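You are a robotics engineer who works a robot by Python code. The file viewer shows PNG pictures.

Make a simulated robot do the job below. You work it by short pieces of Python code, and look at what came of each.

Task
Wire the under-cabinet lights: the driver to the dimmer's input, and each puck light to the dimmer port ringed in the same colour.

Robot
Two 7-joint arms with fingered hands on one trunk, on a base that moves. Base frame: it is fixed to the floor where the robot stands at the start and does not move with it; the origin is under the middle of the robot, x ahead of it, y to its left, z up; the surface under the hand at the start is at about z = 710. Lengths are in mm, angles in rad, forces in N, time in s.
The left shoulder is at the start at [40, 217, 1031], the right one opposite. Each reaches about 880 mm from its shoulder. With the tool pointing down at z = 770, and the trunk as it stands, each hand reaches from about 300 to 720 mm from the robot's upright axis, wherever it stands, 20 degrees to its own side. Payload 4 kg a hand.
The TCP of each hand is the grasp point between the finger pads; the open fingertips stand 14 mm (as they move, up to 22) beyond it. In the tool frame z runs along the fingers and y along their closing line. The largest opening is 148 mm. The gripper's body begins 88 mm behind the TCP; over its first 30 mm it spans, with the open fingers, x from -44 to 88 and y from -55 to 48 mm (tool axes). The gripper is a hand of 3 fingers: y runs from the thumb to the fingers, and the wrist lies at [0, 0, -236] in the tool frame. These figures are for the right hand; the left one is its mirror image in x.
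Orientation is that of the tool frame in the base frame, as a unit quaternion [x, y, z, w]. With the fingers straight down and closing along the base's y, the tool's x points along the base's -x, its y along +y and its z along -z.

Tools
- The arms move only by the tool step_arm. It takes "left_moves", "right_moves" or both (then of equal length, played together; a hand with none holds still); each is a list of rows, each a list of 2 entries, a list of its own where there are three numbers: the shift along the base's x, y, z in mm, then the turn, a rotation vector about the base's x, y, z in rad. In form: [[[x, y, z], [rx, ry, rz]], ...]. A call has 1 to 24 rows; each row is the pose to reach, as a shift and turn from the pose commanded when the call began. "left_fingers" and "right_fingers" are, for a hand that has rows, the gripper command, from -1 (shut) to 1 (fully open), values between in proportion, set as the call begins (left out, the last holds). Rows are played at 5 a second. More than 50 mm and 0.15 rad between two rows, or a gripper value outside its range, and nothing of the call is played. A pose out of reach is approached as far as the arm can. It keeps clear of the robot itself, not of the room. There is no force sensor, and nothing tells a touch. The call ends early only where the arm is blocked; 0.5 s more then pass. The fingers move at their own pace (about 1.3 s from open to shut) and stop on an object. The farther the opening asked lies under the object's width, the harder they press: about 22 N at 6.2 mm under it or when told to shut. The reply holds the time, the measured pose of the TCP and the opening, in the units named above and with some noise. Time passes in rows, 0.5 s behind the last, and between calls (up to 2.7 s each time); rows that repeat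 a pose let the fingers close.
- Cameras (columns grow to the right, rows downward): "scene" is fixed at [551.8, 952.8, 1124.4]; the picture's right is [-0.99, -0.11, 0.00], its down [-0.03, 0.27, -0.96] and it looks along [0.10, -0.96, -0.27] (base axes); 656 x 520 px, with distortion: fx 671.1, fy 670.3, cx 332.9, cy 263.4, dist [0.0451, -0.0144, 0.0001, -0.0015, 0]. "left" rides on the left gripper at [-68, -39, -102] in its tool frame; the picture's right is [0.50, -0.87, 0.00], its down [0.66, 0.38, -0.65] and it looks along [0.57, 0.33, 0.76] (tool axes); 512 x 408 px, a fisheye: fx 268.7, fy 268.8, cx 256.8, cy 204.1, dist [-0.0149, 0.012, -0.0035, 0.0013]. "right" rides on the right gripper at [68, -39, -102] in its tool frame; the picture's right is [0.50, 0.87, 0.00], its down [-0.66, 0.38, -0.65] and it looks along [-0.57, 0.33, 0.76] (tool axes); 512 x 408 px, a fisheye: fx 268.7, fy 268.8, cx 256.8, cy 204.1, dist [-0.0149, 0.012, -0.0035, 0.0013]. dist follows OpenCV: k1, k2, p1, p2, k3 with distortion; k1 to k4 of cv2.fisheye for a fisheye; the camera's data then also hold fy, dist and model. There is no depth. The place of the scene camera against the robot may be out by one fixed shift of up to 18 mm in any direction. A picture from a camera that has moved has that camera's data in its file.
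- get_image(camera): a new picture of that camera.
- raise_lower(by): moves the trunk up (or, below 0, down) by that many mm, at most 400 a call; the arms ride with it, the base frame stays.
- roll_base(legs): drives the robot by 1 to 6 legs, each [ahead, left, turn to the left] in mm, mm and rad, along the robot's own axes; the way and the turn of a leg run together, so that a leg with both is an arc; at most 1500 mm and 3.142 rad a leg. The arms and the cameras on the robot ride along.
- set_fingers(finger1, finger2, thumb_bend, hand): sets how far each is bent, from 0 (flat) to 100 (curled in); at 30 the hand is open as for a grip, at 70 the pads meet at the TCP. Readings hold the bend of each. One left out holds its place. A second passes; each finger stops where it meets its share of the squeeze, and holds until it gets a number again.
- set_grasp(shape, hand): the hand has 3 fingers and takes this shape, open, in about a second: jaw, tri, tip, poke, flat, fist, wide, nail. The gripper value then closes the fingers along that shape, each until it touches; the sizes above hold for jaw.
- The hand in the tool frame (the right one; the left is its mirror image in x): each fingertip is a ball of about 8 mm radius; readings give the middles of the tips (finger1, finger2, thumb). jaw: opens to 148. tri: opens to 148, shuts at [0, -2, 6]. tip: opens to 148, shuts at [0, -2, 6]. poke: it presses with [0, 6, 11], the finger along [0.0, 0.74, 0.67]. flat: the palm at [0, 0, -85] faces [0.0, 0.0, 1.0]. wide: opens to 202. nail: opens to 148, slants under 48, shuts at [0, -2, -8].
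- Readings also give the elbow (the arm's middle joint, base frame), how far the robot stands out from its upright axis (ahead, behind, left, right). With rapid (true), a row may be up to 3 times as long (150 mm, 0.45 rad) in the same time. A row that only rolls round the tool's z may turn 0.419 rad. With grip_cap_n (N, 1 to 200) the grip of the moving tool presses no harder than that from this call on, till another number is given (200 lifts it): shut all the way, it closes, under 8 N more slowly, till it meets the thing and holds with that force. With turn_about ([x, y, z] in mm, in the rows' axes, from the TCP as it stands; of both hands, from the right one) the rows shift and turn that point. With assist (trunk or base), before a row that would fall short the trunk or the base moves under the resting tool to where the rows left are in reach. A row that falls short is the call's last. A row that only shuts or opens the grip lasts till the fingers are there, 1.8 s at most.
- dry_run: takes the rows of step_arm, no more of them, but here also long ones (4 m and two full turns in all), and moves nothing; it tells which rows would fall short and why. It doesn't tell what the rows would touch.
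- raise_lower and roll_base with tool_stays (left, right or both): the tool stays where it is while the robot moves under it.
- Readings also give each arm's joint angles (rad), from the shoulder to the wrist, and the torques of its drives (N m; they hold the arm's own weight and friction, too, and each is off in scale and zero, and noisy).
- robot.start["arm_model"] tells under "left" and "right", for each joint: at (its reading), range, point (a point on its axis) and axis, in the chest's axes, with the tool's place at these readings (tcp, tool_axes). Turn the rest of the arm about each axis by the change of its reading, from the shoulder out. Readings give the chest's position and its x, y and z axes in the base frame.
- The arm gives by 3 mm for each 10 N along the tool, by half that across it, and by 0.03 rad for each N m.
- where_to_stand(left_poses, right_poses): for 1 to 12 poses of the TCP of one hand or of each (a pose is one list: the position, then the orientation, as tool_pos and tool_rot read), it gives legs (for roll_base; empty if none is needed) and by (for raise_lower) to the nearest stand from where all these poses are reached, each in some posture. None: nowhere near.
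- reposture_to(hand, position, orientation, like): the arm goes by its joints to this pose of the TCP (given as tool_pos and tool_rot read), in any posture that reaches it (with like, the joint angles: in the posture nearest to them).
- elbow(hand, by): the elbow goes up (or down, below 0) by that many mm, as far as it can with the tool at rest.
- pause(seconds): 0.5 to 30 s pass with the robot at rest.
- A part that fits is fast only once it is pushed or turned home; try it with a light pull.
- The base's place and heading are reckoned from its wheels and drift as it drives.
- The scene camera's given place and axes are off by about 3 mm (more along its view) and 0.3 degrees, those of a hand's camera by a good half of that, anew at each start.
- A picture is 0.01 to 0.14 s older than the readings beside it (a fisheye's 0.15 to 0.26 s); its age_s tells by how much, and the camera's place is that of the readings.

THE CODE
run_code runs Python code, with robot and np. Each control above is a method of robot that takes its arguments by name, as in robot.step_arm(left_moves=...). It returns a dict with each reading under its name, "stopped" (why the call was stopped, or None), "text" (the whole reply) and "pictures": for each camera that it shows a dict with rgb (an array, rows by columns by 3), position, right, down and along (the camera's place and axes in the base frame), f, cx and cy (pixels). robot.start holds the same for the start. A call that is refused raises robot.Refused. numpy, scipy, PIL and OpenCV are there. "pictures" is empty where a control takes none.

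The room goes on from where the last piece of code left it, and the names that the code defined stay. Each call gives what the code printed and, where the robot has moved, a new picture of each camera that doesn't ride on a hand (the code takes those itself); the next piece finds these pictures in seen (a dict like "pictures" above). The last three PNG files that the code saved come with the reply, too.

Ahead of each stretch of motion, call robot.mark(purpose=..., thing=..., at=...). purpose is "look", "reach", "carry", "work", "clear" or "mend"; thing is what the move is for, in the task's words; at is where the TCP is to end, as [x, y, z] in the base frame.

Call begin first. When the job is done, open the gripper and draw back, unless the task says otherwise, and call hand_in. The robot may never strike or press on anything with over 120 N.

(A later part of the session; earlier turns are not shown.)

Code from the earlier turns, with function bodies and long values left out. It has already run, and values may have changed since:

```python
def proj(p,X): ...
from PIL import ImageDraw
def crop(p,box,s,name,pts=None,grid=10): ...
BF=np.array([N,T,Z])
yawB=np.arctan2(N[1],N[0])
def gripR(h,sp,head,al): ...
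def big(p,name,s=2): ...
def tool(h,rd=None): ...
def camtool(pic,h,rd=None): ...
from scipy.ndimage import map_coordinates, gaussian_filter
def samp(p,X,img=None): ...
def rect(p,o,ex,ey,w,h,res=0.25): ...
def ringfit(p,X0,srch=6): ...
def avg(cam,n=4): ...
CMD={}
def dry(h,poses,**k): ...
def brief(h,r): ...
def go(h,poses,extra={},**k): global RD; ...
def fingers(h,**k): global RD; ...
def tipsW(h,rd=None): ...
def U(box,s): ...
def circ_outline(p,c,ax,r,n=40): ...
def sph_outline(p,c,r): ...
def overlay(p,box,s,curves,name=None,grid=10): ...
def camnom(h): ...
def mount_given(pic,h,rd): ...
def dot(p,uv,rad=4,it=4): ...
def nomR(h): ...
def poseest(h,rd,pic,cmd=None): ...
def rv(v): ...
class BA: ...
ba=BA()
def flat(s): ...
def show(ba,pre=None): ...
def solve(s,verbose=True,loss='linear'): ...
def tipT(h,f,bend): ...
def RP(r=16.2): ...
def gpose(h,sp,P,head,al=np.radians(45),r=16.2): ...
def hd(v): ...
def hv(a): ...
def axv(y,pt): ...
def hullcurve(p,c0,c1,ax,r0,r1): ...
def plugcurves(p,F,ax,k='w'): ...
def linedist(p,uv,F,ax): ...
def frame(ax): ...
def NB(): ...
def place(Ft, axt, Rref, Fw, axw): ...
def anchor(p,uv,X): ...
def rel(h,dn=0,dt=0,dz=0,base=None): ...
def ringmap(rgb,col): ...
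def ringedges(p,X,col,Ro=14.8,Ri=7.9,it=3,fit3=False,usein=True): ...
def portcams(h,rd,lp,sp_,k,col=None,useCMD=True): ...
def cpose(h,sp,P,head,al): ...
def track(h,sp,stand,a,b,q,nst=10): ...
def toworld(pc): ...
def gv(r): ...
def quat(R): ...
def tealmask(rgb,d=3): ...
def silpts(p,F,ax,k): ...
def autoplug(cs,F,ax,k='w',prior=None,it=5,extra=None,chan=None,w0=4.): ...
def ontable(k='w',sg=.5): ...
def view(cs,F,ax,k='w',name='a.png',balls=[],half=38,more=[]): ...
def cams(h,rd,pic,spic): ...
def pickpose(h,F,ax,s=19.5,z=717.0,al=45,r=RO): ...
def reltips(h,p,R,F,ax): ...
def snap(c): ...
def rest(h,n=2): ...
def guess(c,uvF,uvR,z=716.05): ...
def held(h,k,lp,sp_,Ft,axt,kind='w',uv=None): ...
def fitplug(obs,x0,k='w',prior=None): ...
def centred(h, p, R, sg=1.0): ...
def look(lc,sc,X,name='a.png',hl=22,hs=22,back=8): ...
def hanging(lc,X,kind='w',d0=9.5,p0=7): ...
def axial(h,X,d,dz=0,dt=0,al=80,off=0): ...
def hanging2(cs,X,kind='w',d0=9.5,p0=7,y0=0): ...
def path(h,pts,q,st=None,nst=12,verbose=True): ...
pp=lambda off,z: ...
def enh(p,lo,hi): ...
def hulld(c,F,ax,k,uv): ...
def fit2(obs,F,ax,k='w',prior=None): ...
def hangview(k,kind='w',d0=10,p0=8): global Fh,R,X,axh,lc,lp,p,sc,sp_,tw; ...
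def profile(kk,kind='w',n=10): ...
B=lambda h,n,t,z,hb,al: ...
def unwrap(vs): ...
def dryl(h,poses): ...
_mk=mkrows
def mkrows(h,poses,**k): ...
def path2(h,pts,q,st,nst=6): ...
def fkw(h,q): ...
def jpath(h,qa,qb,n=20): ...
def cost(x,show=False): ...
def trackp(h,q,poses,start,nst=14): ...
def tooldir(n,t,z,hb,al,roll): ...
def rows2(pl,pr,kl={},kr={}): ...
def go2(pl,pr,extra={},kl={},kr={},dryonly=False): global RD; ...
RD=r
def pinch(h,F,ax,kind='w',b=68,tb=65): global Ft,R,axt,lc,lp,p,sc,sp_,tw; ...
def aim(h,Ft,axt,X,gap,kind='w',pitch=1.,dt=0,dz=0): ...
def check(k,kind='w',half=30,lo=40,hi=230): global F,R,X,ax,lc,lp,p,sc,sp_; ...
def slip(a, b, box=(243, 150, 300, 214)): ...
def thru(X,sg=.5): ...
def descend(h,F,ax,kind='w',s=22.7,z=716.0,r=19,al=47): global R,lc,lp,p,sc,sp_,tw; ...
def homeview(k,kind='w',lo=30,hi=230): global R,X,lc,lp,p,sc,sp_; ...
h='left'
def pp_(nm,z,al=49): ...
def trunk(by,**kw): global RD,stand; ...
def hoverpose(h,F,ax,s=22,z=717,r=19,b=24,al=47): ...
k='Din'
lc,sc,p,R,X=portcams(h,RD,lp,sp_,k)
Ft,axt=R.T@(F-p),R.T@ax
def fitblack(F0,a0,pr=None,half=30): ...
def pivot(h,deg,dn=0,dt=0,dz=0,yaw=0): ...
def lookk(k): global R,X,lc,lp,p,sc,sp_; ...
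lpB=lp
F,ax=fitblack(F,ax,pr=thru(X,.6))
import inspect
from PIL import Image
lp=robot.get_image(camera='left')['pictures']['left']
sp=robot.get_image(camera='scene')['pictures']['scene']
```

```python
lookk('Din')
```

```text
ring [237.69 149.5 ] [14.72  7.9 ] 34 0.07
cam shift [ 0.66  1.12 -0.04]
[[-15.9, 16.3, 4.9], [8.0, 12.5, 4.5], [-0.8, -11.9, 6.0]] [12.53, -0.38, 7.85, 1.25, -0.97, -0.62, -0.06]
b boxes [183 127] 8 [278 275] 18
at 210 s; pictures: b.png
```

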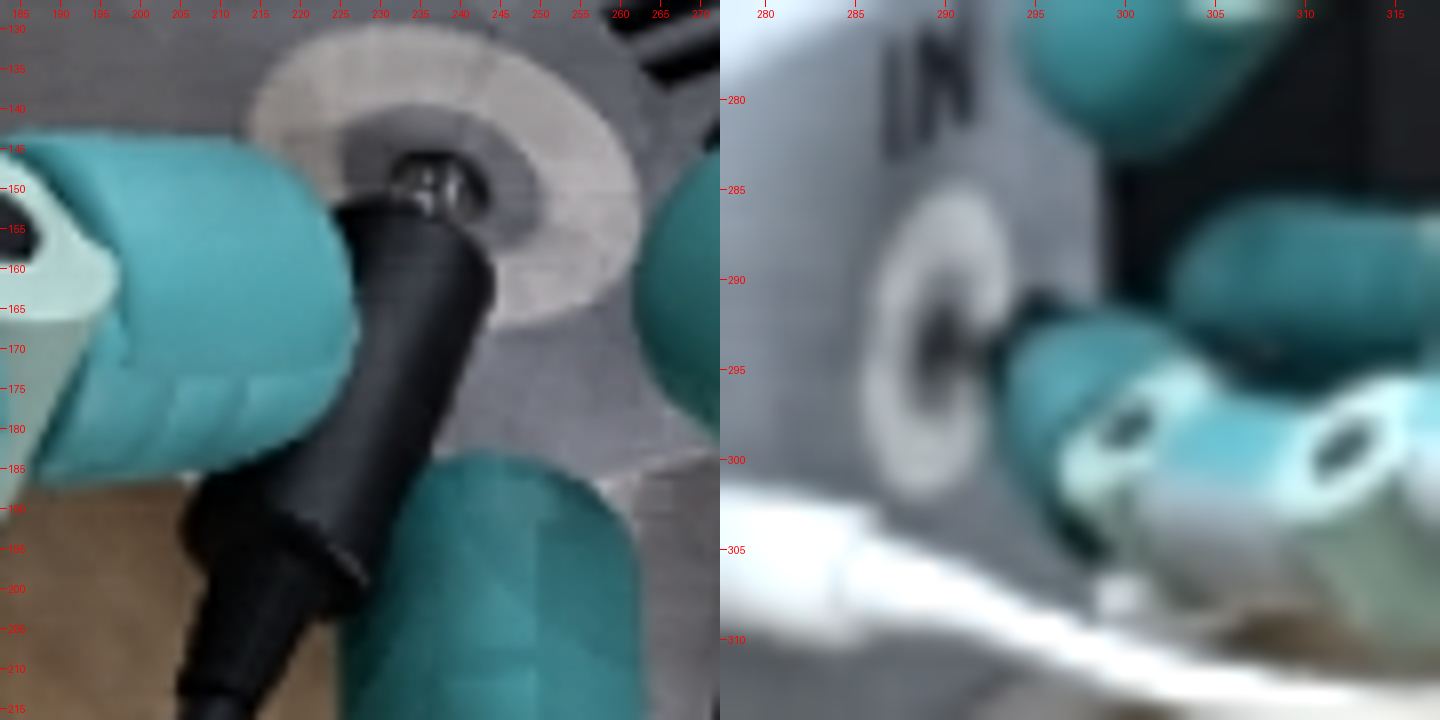

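```python
lpA=avg('left',6); pA=p.copy()
robot.mark(purpose='work',thing='black lead plug into the dimmer input',at=[float(v) for v in rel(h,-3)[0]])
go(h,[rel(h,-3,0,0)],extra={'grip_cap_n':4},vmax=4)
lookk('Din')
print('hand moved',BF@(p-pA))
print('slip plug rear, plug front, ring',slip(lpA,lp,[(204,186,226,210),(228,152,246,172),(228,127,265,146)]))
```

```text
left stopped None pos [ 714.2 -124.9  779.9] err(n,t,z) [ 1.16 -0.81 -1.33] roterr [ 2.11  0.8  -2.93] q [1.133, 0.183, -1.922, 1.262, 0.136, -1.258, -0.852] bend [62.0, 67.0, 68.0]
ring [238.74 146.45] [14.71  7.9 ] 39 0.1
cam shift [0.58 0.87 0.07]
[[-16.4, 17.6, 5.9], [8.0, 12.5, 4.5], [-0.8, -11.9, 6.0]] [12.35, -0.59, 7.91, 0.75, -0.98, -0.72, -0.01]
b boxes [185 124] 8 [278 275] 18
hand moved [-2.97  0.13  0.41]
slip plug rear, plug front, ring [array([-0.36,  0.17]), array([-0.97,  1.36]), array([ 0.85, -2.91])]
at 211 s; pictures: scene, b.png
```

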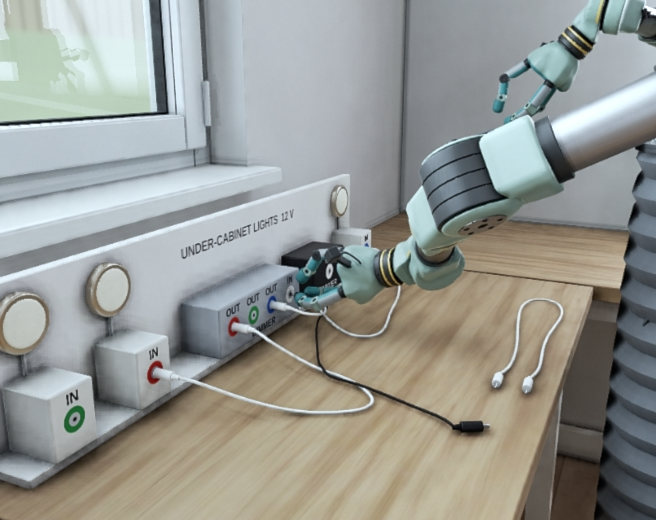

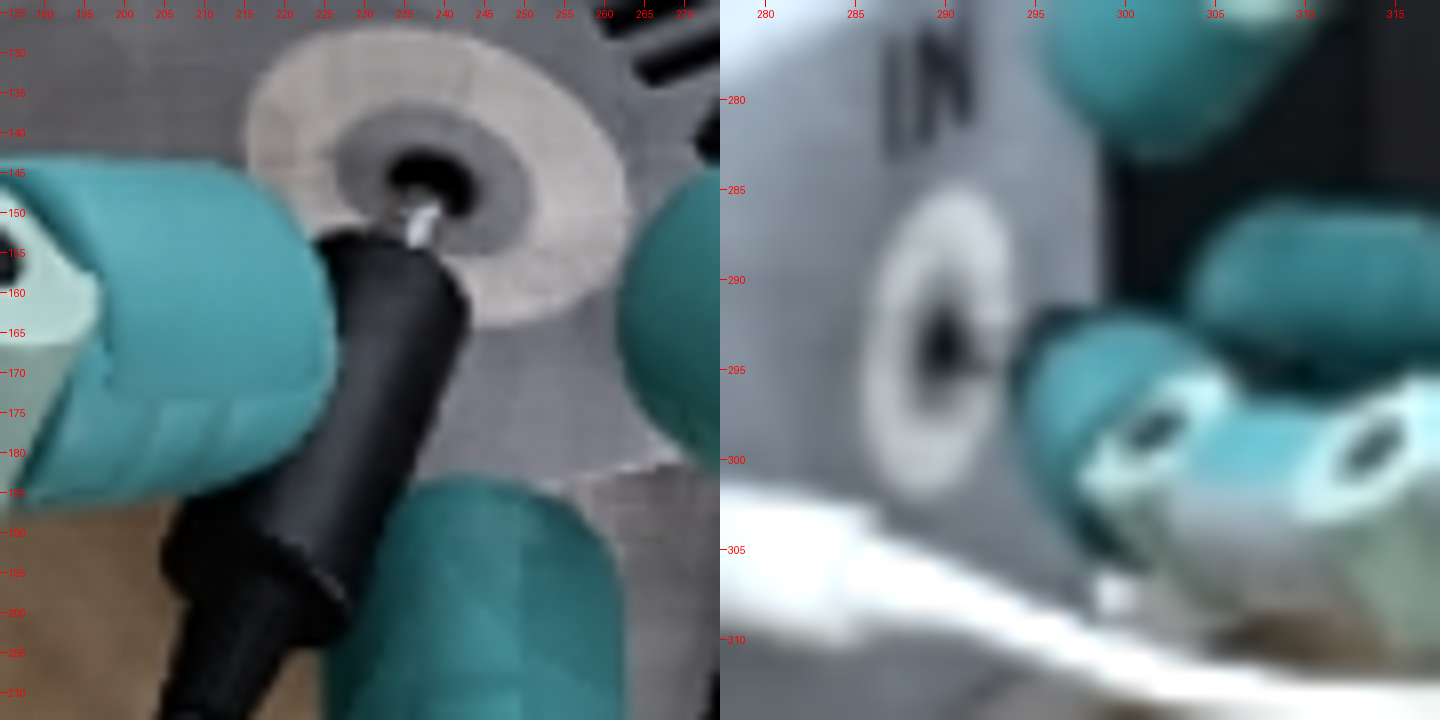

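```python
def topview(c,n0=280,n1=760,t0=-260,t1=660,s=1.4,z=712,name='a.png',marks=[]):
    W=int((t1-t0)*s); H=int((n1-n0)*s)
    tt,nn=np.meshgrid(t1-np.arange(W)/s,n1-np.arange(H)/s)
    P=np.stack([nn.ravel(),tt.ravel(),np.full(nn.size,z)],1)@BF
    uv=proj(c,P); im=np.stack([map_coordinates(c['rgb'][...,i].astype(float),[uv[:,1],uv[:,0]],order=1) for i in range(3)],1).reshape(H,W,3).astype(np.uint8)
    im=Image.fromarray(im); d=ImageDraw.Draw(im)
    for n_ in range((n0//50+1)*50,n1,50): d.line([0,(n1-n_)*s,8,(n1-n_)*s],fill=(255,0,0)); d.text((10,(n1-n_)*s-5),str(n_),fill=(255,0,0))
    for t_ in range((t0//50+1)*50,t1,50): d.line([(t1-t_)*s,H-8,(t1-t_)*s,H],fill=(255,0,0)); d.text(((t1-t_)*s-8,H-20),str(t_),fill=(255,0,0))
    for n_,t_ in marks: d.ellipse([(t1-t_)*s-3,(n1-n_)*s-3,(t1-t_)*s+3,(n1-n_)*s+3],outline=(255,0,255))
    im.save(name)
sc0=ba.cam('scene',avg('scene',5)); topview(sc0,name='c.png')
F,ax=fitblack(p+R@Ft,R@axt)
print(BF@F,np.degrees(hd(ax)-yawB),np.degrees(np.arcsin(ax[2])),R.T@(F-p),R.T@ax)
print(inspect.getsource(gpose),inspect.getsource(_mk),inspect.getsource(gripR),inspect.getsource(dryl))
```

```text
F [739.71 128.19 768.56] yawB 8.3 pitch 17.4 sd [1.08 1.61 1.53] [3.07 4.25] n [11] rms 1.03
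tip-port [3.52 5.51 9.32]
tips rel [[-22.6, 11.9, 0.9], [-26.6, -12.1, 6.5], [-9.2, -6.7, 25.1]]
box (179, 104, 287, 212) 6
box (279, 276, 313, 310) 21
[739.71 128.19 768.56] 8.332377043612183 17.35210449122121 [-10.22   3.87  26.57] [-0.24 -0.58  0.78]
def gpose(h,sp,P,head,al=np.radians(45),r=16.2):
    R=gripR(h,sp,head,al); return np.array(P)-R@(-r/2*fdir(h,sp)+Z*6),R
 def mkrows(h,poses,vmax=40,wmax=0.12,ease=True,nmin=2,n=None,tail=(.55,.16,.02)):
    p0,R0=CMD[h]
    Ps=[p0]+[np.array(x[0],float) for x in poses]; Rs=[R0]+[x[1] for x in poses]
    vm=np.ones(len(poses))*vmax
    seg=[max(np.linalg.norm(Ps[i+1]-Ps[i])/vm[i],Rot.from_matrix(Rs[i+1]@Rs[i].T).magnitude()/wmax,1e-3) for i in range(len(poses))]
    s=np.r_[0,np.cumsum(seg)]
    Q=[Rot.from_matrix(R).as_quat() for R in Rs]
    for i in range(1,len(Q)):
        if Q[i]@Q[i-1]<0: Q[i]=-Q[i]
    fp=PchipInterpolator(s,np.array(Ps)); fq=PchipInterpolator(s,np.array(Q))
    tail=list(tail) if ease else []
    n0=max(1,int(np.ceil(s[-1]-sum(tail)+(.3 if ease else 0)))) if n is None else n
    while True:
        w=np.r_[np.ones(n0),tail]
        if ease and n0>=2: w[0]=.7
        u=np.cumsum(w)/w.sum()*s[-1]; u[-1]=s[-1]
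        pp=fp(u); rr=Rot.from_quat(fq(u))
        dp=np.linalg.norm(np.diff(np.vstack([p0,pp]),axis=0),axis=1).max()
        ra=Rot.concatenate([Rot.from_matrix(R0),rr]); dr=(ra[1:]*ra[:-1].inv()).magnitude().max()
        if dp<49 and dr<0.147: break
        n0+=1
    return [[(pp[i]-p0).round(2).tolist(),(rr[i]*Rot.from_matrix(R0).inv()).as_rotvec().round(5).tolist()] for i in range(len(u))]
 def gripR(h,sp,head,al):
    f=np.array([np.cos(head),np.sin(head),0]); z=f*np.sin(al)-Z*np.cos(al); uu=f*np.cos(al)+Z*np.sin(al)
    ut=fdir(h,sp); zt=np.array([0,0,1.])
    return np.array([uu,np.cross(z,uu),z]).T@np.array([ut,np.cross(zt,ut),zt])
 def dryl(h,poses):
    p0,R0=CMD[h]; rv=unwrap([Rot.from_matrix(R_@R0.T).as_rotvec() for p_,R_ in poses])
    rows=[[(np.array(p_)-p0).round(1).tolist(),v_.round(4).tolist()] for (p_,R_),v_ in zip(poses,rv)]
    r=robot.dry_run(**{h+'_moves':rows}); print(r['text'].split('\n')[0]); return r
at 211 s; pictures: c.png, a.png
```

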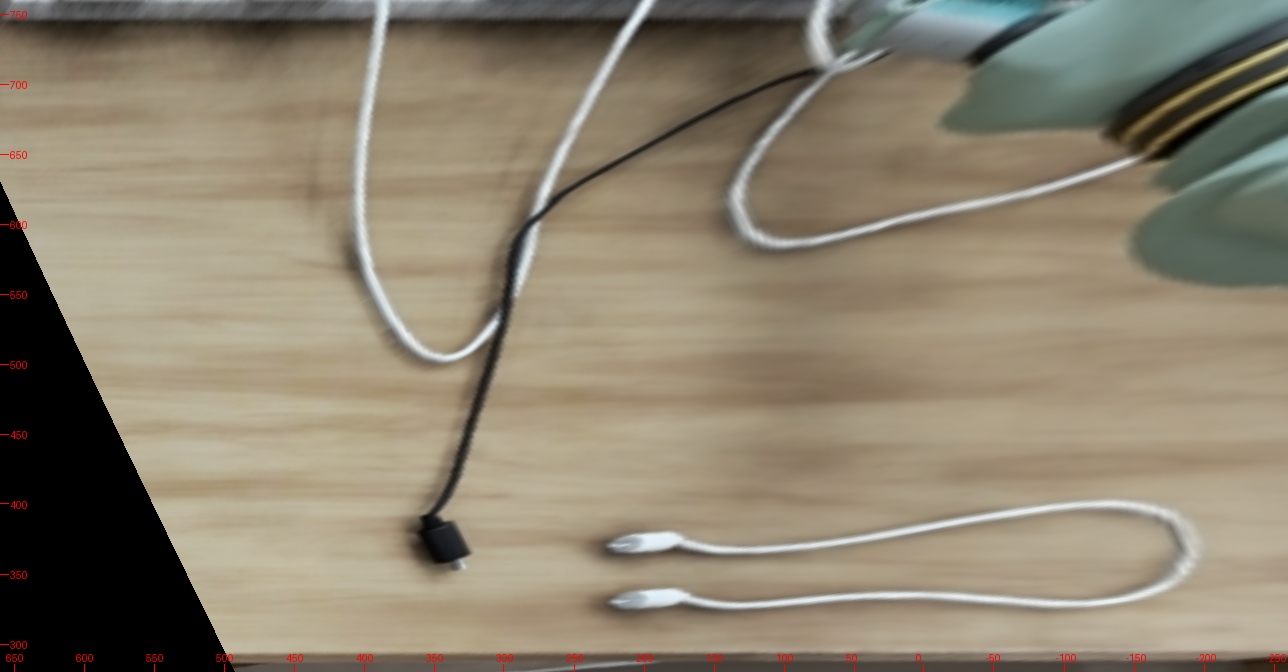

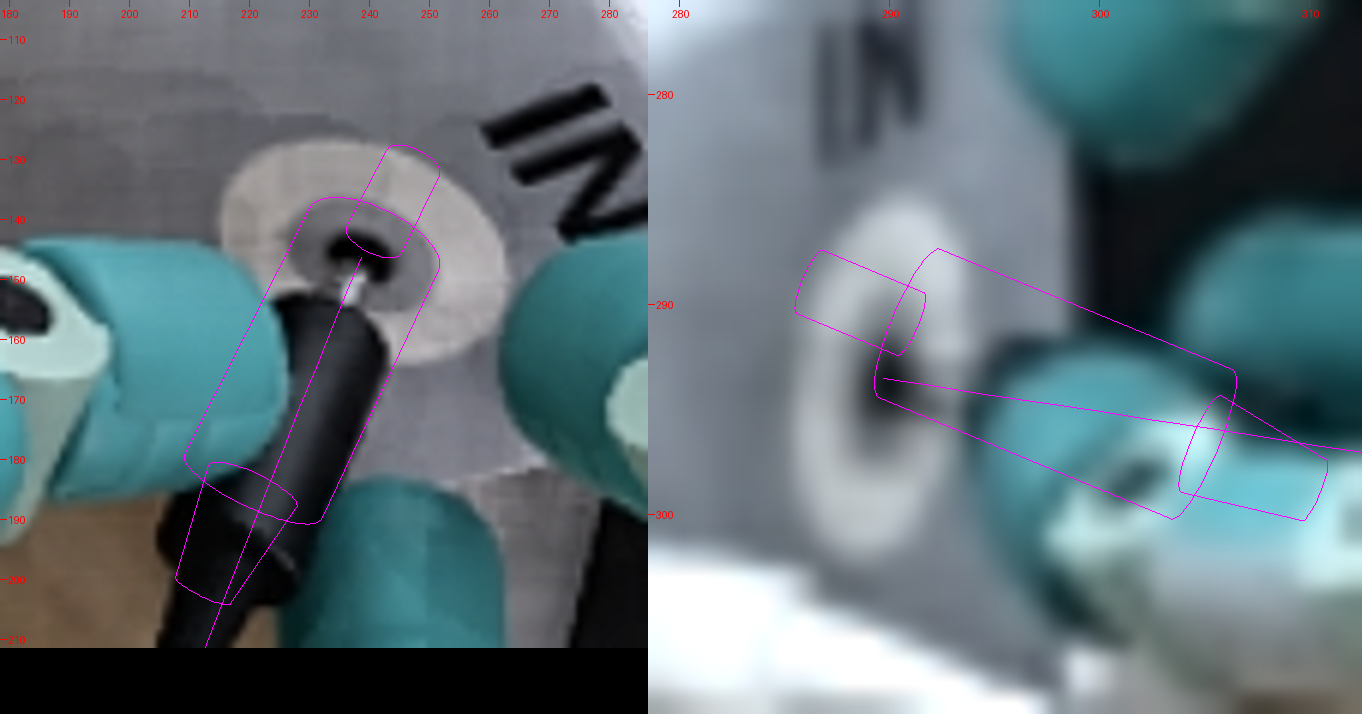

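```python
m=np.mean(np.array(RD[h+'_fingertips'])[:2],0)
def pp(n,t,z,hb,al):
    R_=gripR(h,'thumb',yawB+np.radians(hb),np.radians(al)); return BF.T@np.array([n,t,z])-R_@m,R_
P0=BF@(CMD[h][0]+CMD[h][1]@m); print(P0, np.degrees(hd(CMD[h][1][:,2])-yawB))
poses=[pp(P0[0]-35,P0[1]+2,P0[2]+16,-4,66),pp(590,140,775,-8,50),pp(535,150,745,-10,44),pp(527,151,728,-10,43),pp(526,151,719.8,-10,43)]
dryl(h,poses)
robot.mark(purpose='mend',thing='black lead plug, set down to grip it behind its shoulder',at=[float(v) for v in poses[-1][0]])
go(h,poses,extra={'grip_cap_n':9},vmax=[22,35,30,12,6])
lp,sp_=rest(h); lc,sc,p,R=cams(h,RD,lp,sp_); big(lp,'a.png'); print(RD[h+'_fingertips'], BF@(p+R@m))
```

```text
[714.55 124.18 765.5 ] -4.328353122095791
every row is in reach
left stopped None pos [551.1 -37.6 734.4] err(n,t,z) [-0.13  1.34  0.53] roterr [-1.29 -3.99  1.01] q [1.11, 0.419, -1.892, 1.906, 0.637, -1.538, -0.974] bend [63.0, 69.0, 68.0]
[[-16.5, 15.0, 6.4], [6.8, 12.2, 4.1], [-0.8, -11.9, 6.0]] [525.41 151.64 720.4 ]
at 213 s; pictures: scene, a.png
```

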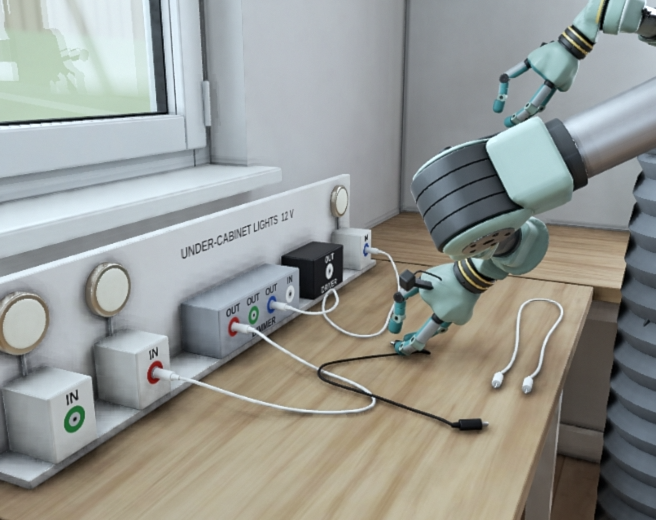

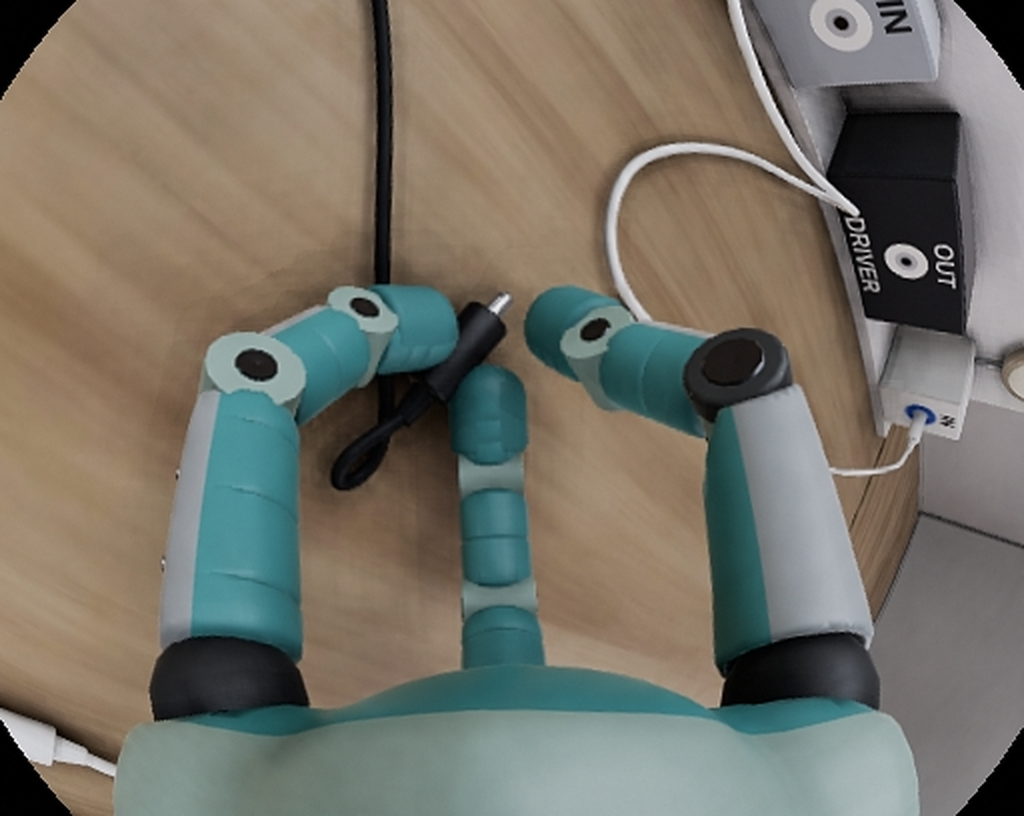

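```python
lp=avg('left',4); sp_=avg('scene',8); lc,sc,p,R=cams(h,RD,lp,sp_)
F0,a0=guess(lc,(243.5,158),(217,194),z=716.8)
F,ax=autoplug([lc],F0,a0,k='k',prior=ontable('k',1.0)); tw=reltips(h,p,R,F,ax); print([(BF@t_).round(1) for t_ in tw])
view([enh(lc,0,200),enh(sc,0,200)],F,ax,k='k',half=50,balls=tw)
i1=crop(enh(lc,0,160),(150,120,280,260),5,None); i2=crop(enh(sc,0,220),(370,310,450,375),10,None)
W=Image.new('RGB',(1450,700)); W.paste(i1,(0,0)); W.paste(i2,(650,0)); W.save('b.png')
```

```text
F [542.07 149.32 716.81] yawB -6.4 pitch -0.0 sd [0.21 0.69 0.96] [1.54 0.57] n [10] rms 0.15
tips rel [[-15.2, 12.7, 2.7], [-16.2, -10.6, 6.3], [3.2, -4.2, 21.4]]
[array([528.4, 163.6, 719.6]), array([524.8, 140.6, 723.2]), array([544.7, 144.8, 738.2])]
box (138, 79, 324, 265) 4
box (370, 313, 432, 375) 11
at 213 s; pictures: a.png, b.png
```

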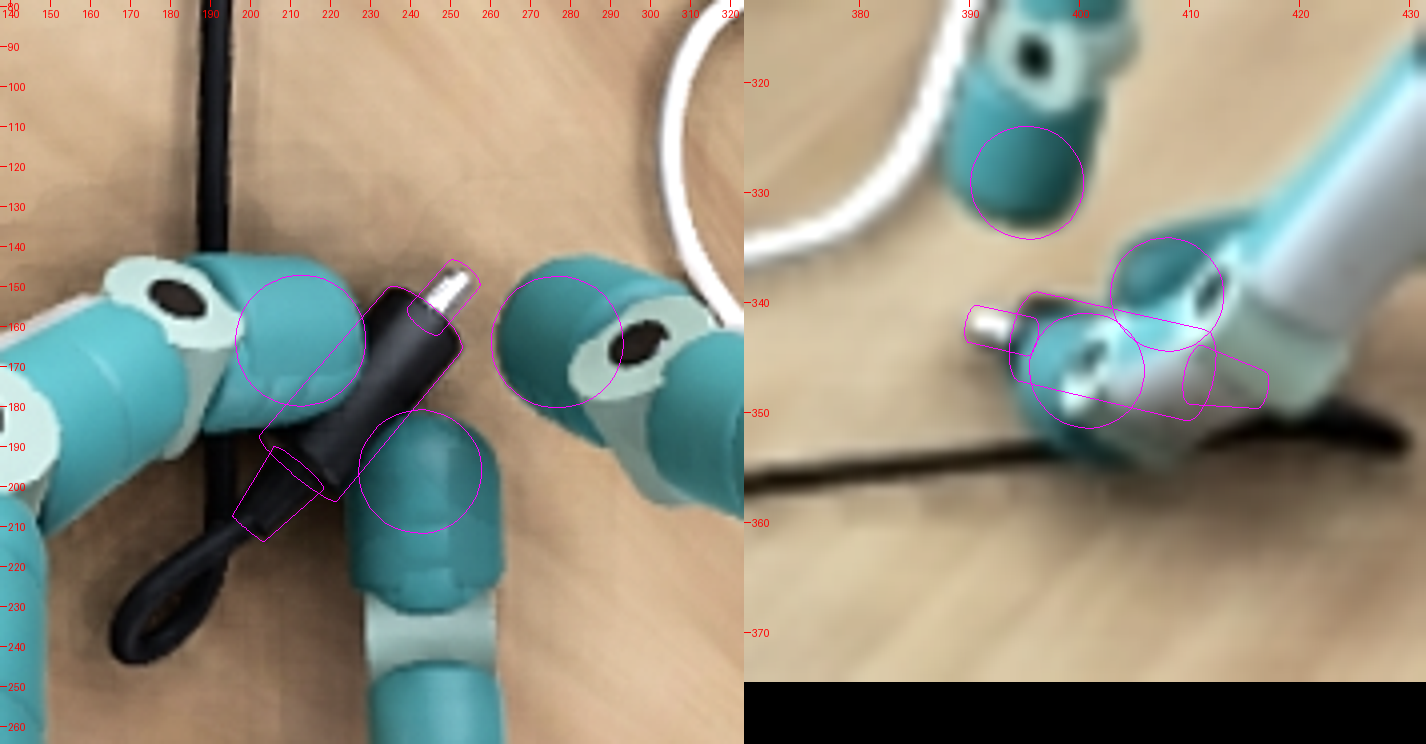

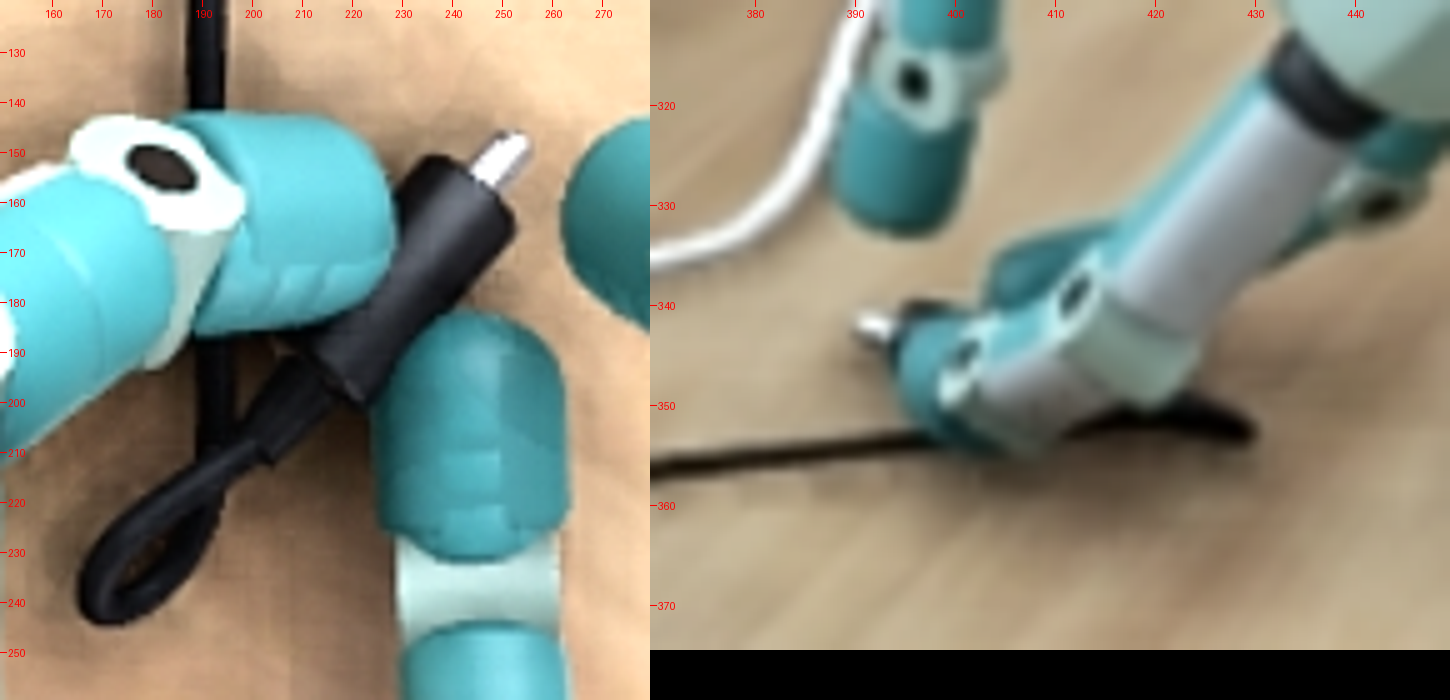

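```python
m=np.mean(np.array(RD[h+'_fingertips'])[:2],0)
poses=[pp(528,132,724,-20,43),pp(528,112,722.5,-28,43),pp(528,108,720.8,-28,43)]
dryl(h,poses)
robot.mark(purpose='mend',thing='black lead plug, cord loop opened before the new grip',at=[float(v) for v in poses[-1][0]])
go(h,poses,vmax=[16,16,6])
lp,sp_=rest(h); lc,sc,p,R=cams(h,RD,lp,sp_); big(lp,'a.png'); print(RD[h+'_fingertips'], BF@(p+R@m))
```

```text
every row is in reach
left stopped None pos [535.5 -81.2 734.2] err(n,t,z) [ 0.85 -0.12  0.29] roterr [3.64 2.96 3.4 ] q [1.197, 0.393, -1.983, 1.859, 0.539, -1.19, -1.253] bend [63.0, 69.0, 68.0]
[[-17.2, 15.1, 6.4], [6.8, 12.2, 4.1], [-0.8, -11.9, 6.0]] [528.04 107.99 721.29]
at 215 s; pictures: scene, a.png
```

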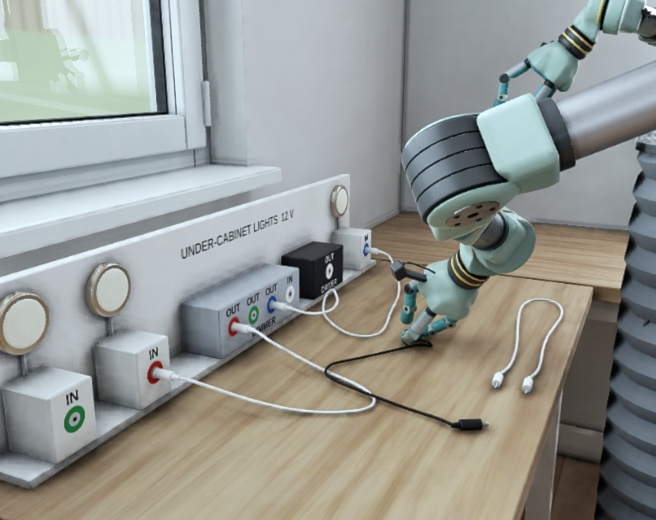

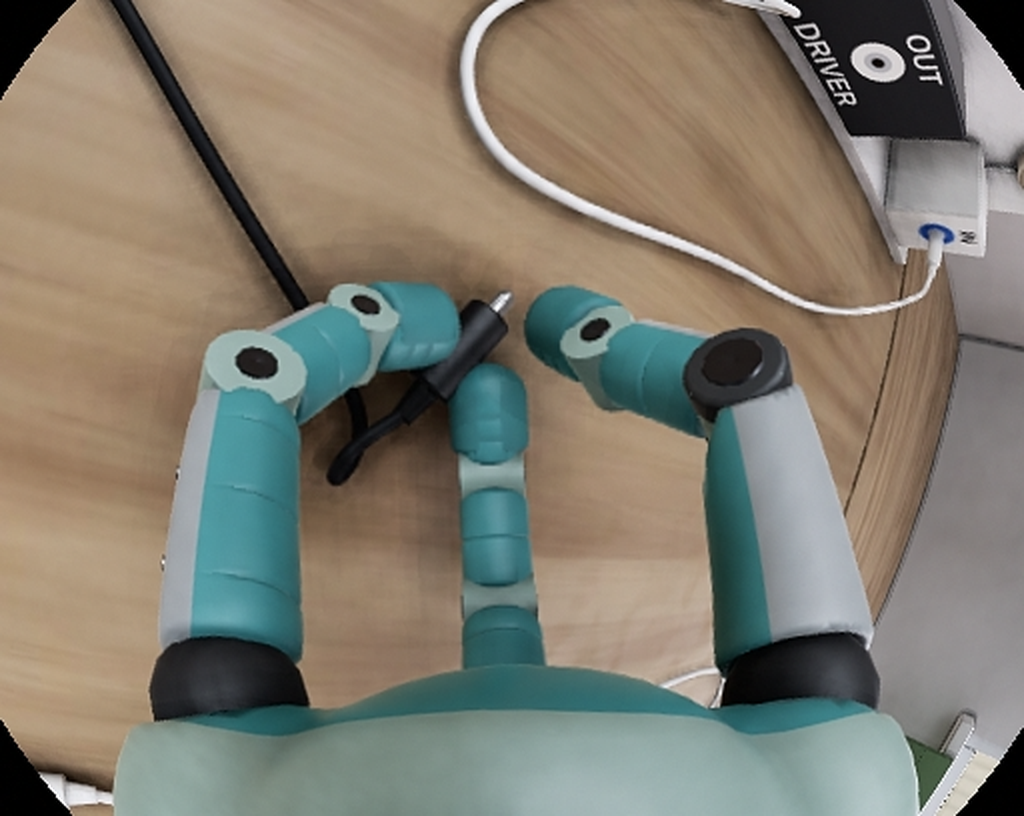

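```python
lp=avg('left',4); lc,sc,p,R=cams(h,RD,lp,sp_)
F0,a0=guess(lc,(244,157),(217,194),z=716.8)
F,ax=autoplug([lc],F0,a0,k='k',prior=ontable('k',.7)); tw=reltips(h,p,R,F,ax)
p1=pickpose(h,F,ax,s=24,z=721,r=20,al=43); p2=pickpose(h,F,ax,s=33.5,z=716.0,r=20,al=42)
print(BF@(p1[0]-CMD[h][0]),BF@(p2[0]-CMD[h][0]))
robot.mark(purpose='reach',thing='black lead plug, behind its shoulder',at=[float(v) for v in p2[0]])
go(h,[(CMD[h][0]*.85+p1[0]*.15,CMD[h][1]),p1,p2],extra={'left_fingers':gv(20),'grip_cap_n':14},vmax=[2,7,6])
lp,sp_=rest(h); lp=avg('left',3); lc,sc,p,R=cams(h,RD,lp,sp_); big(lp,'b.png'); print(RD[h+'_fingertips'])
F,ax=autoplug([lc],F,ax,k='k',prior=ontable('k',.3)); tw=reltips(h,p,R,F,ax); view([enh(lc,0,200),enh(sc,0,200)],F,ax,k='k',half=45,balls=tw)
```

```text
F [542.5  100.43 716.83] yawB -24.7 pitch -0.0 sd [0.19 0.52 0.69] [1.54 0.57] n [10] rms 0.18
tips rel [[-15.9, 13.2, 2.6], [-16.7, -10.8, 6.2], [2.7, -4.3, 21.2]]
[-7.72  8.38 -1.71] [-16.18  12.27  -6.76]
left stopped None pos [523.8 -66.9 730.4] err(n,t,z) [ 1.26 -2.77  3.25] roterr [  4.47 -11.18  -1.39] q [1.168, 0.405, -1.984, 1.906, 0.543, -1.293, -1.171] bend [62.0, 67.0, 65.0]
[[-19.7, 13.4, 4.5], [9.7, 12.5, 4.2], [0.1, -17.2, 6.0]]
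Traceback (most recent call last):
  File "code178", line 10, in <module>
    F,ax=autoplug([lc],F,ax,k='k',prior=ontable('k',.3)); tw=reltips(h,p,R,F,ax); view([enh(lc,0,200),enh(sc,0,200)],F,ax,k='k',half=45,balls=tw)
         ~~~~~~~~^^^^^^^^^^^^^^^^^^^^^^^^^^^^^^^^^^^^^^^
  File "code47", line 35, in autoplug
    sd=np.sqrt(np.diag(np.linalg.inv(o.jac.T@o.jac)))
                       ~~~~~~~~~~~~~^^^^^^^^^^^^^^^
numpy.linalg.LinAlgError: Singular matrix
at 217 s; pictures: scene, b.png
```

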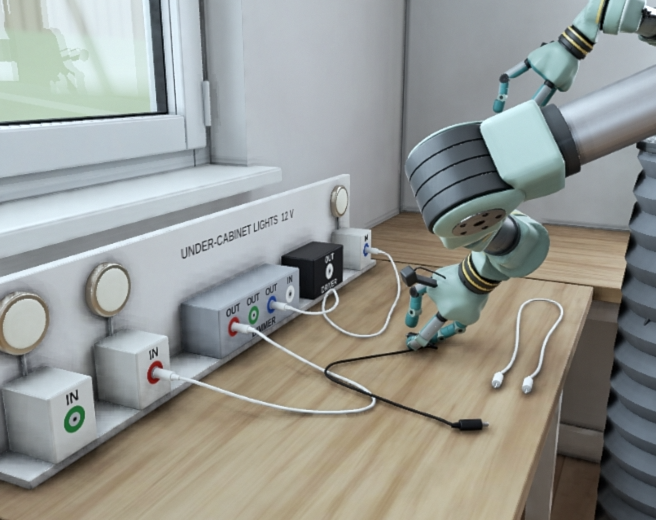

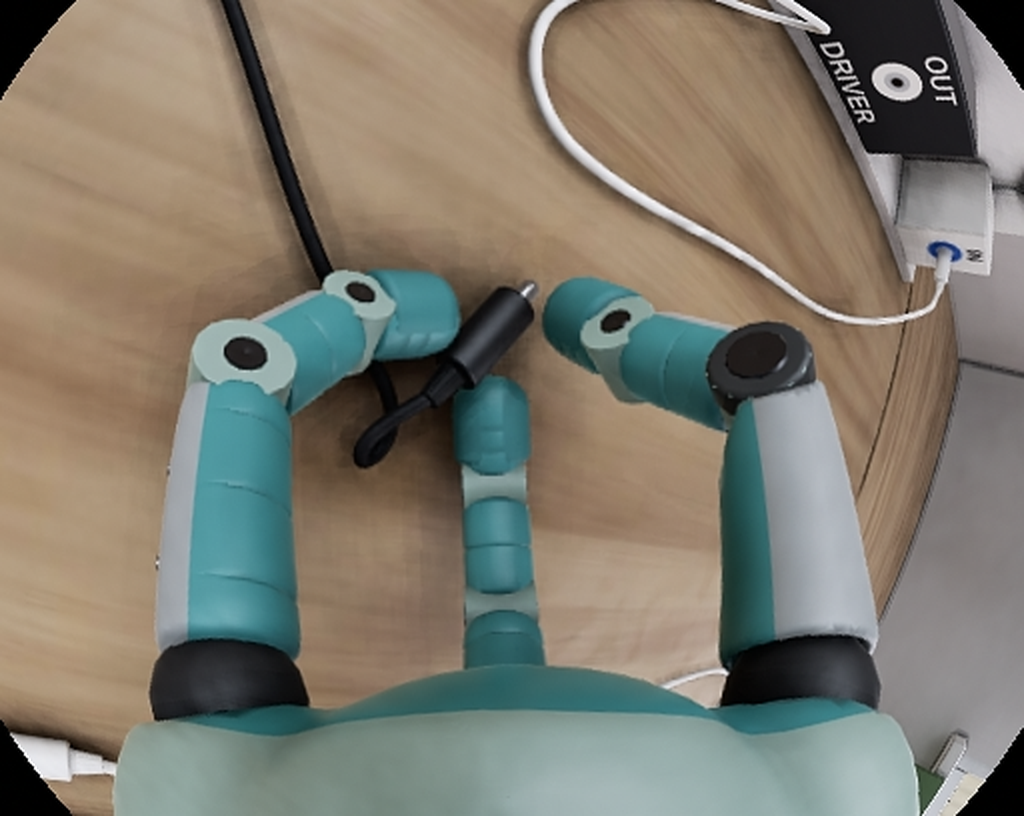

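```python
print(RD['text'][:520])
r_=robot.get_image(camera='left'); print(r_['text'][:400])
F0,a0=guess(lc,(257,150),(228,183),z=716.8)
F,ax=autoplug([lc],F0,a0,k='k',prior=ontable('k',.5)); tw=reltips(h,p,R,F,ax); print([(BF@t_).round(1) for t_ in tw]); view([enh(lc,0,200),enh(sc,0,200)],F,ax,k='k',half=45,balls=tw)
print(gv(20), BF@(p-CMD[h][0]))
```

```text
t: 216.9
left_tool_pos: [523.8, -66.9, 730.4]
left_tool_rot: [-0.362, 0.859, -0.332, 0.145]
left_gripper_width: 23.0
left_shape: jaw
left_bend: [62.0, 67.0, 65.0]
left_fingertips: [[-19.7, 13.4, 4.5], [9.7, 12.5, 4.2], [0.1, -17.2, 6.0]]
left_joint angles: [1.168, 0.405, -1.984, 1.906, 0.543, -1.293, -1.171]
left_joint torques: [7.07, 0.75, 1.76, 1.48, 1.94, 0.57, 0.15]
left_elbow: [496.4, 283.6, 1023.4]
right_tool_pos: [362.5, -392.7, 1047.8]
right_tool_rot: [-0.544, 0.766, -0.279, 0.197]
right_gripper_width: 28.4
taken
F [532.4  108.88 716.76] yawB -22.9 pitch -0.0 sd [0.18 0.4  0.48] [1.35 0.57] n [15] rms 0.32
tips rel [[-22.3, 16.1, 0.6], [-22.8, -13.3, 1.2], [0.6, -4.6, 20.0]]
[array([518.1, 132.4, 717.4]), array([506.2, 105.5, 718. ]), array([531.2, 104.4, 736.7])]
box (161, 80, 329, 248) 4
box (387, 310, 441, 364) 13
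-0.6756756756756757 [ 0.89 -1.47  2.45]
at 217 s; pictures: a.png
```

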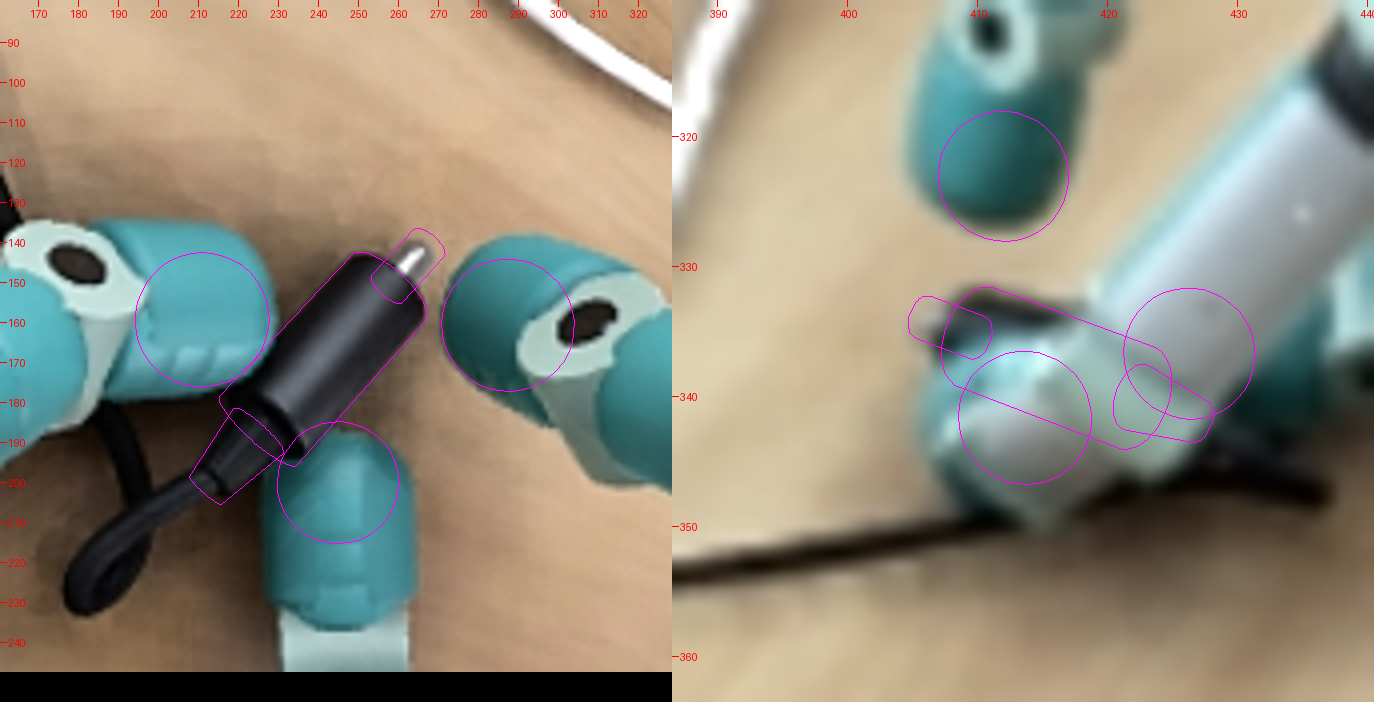

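```python
fingers(h,finger1=62.5,finger2=62.5,thumb_bend=65)
lp,sp_=rest(h); lp=avg('left',3); lc,sc,p,R=cams(h,RD,lp,sp_)
F,ax=autoplug([lc],F,ax,k='k',prior=ontable('k',.3)); tw=reltips(h,p,R,F,ax); view([enh(lc,0,200),enh(sc,0,200)],F,ax,k='k',half=45,balls=tw)
```

```text
[63.0, 67.0, 65.0] [[-18.9, 10.1, 5.1], [13.3, 12.8, 0.8], [0.1, -17.2, 6.0]] None
F [533.43 107.83 716.8 ] yawB -22.0 pitch -0.0 sd [0.3  0.29 0.3 ] [1.43 0.57] n [13] rms 0.2
tips rel [[-21.6, 16.7, 1.3], [-28.0, -15.2, 2.6], [-1.6, -3.3, 18.8]]
box (166, 79, 334, 247) 4
box (387, 309, 441, 363) 13
at 218 s; pictures: scene, a.png
```

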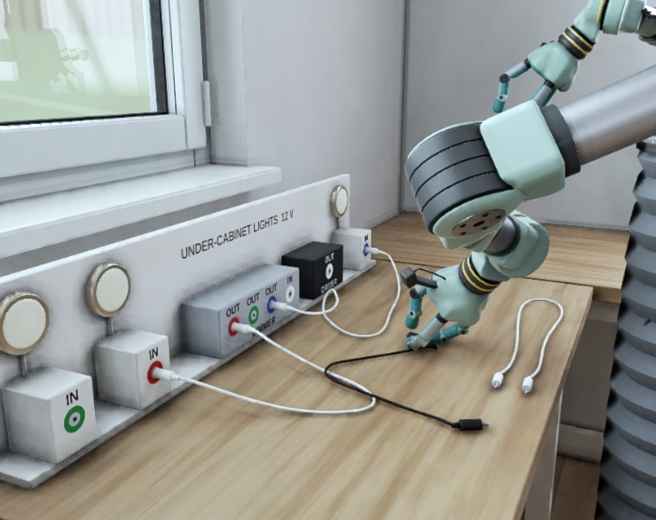

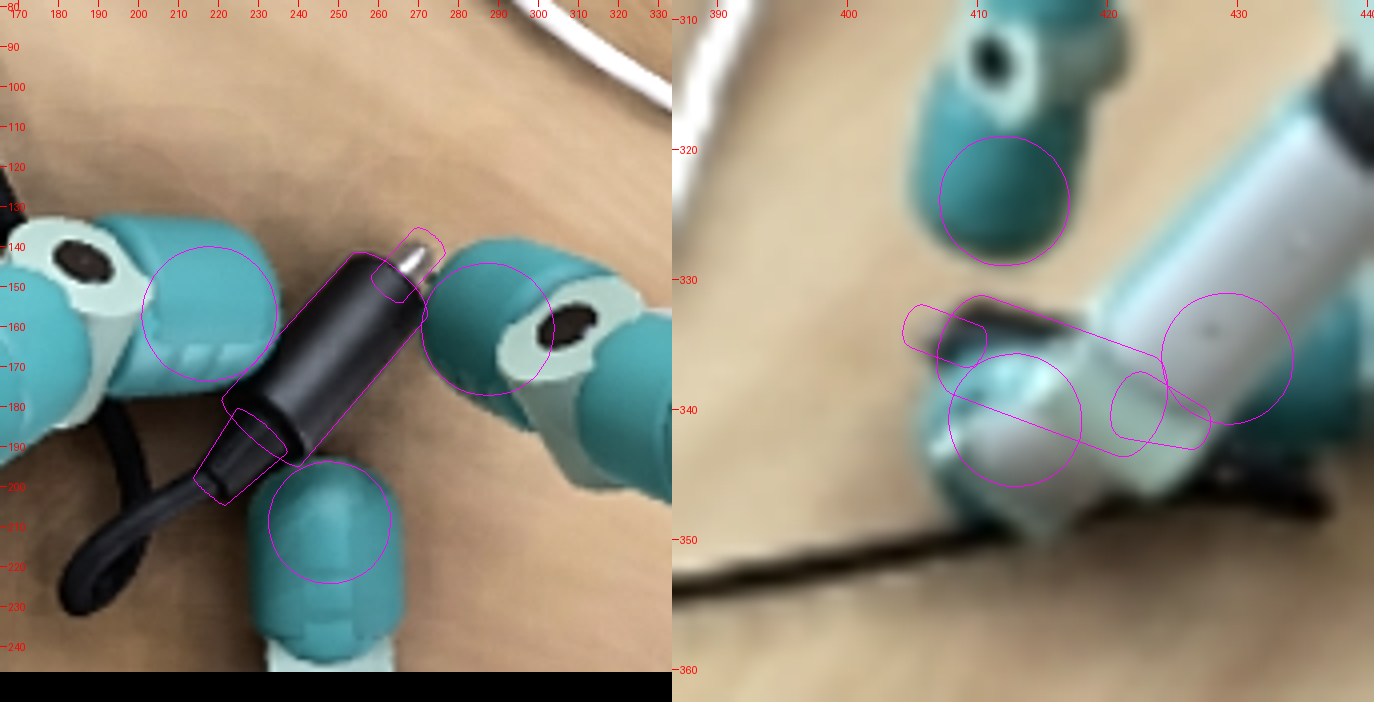

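```python
p1=pickpose(h,F,ax,s=27,z=721.5,r=21,al=42); p15=pickpose(h,F,ax,s=33,z=720.5,r=21,al=42); p2=pickpose(h,F,ax,s=33.5,z=717.0,r=21,al=42)
print(BF@(p1[0]-CMD[h][0]),BF@(p2[0]-CMD[h][0]))
go(h,[p1,p15,p2],vmax=[5,6,4])
lp,sp_=rest(h); lp=avg('left',3); lc,sc,p,R=cams(h,RD,lp,sp_); print(RD[h+'_fingertips'])
F,ax=autoplug([lc],F,ax,k='k',prior=ontable('k',.3)); tw=reltips(h,p,R,F,ax); view([enh(lc,0,200),enh(sc,0,200)],F,ax,k='k',half=45,balls=tw)
```

```text
[-3.26  3.51  5.83] [-9.28  5.95  1.33]
left stopped None pos [516.8 -56.8 730.9] err(n,t,z) [ 0.59 -1.51  2.42] roterr [-0.53 -3.04 -3.72] q [1.143, 0.415, -1.97, 1.946, 0.557, -1.375, -1.115] bend [62.0, 63.0, 65.0]
[[-19.7, 10.6, 6.2], [17.2, 13.9, 3.8], [0.1, -17.2, 6.0]]
F [528.18 114.45 716.78] yawB -20.4 pitch -0.0 sd [0.25 0.31 0.3 ] [1.21 0.57] n [16] rms 0.45
tips rel [[-25.0, 15.8, 1.8], [-30.2, -21.0, 1.3], [-5.2, -4.7, 20.6]]
box (168, 73, 334, 239) 4
box (389, 311, 443, 365) 13
at 220 s; pictures: scene, a.png
```

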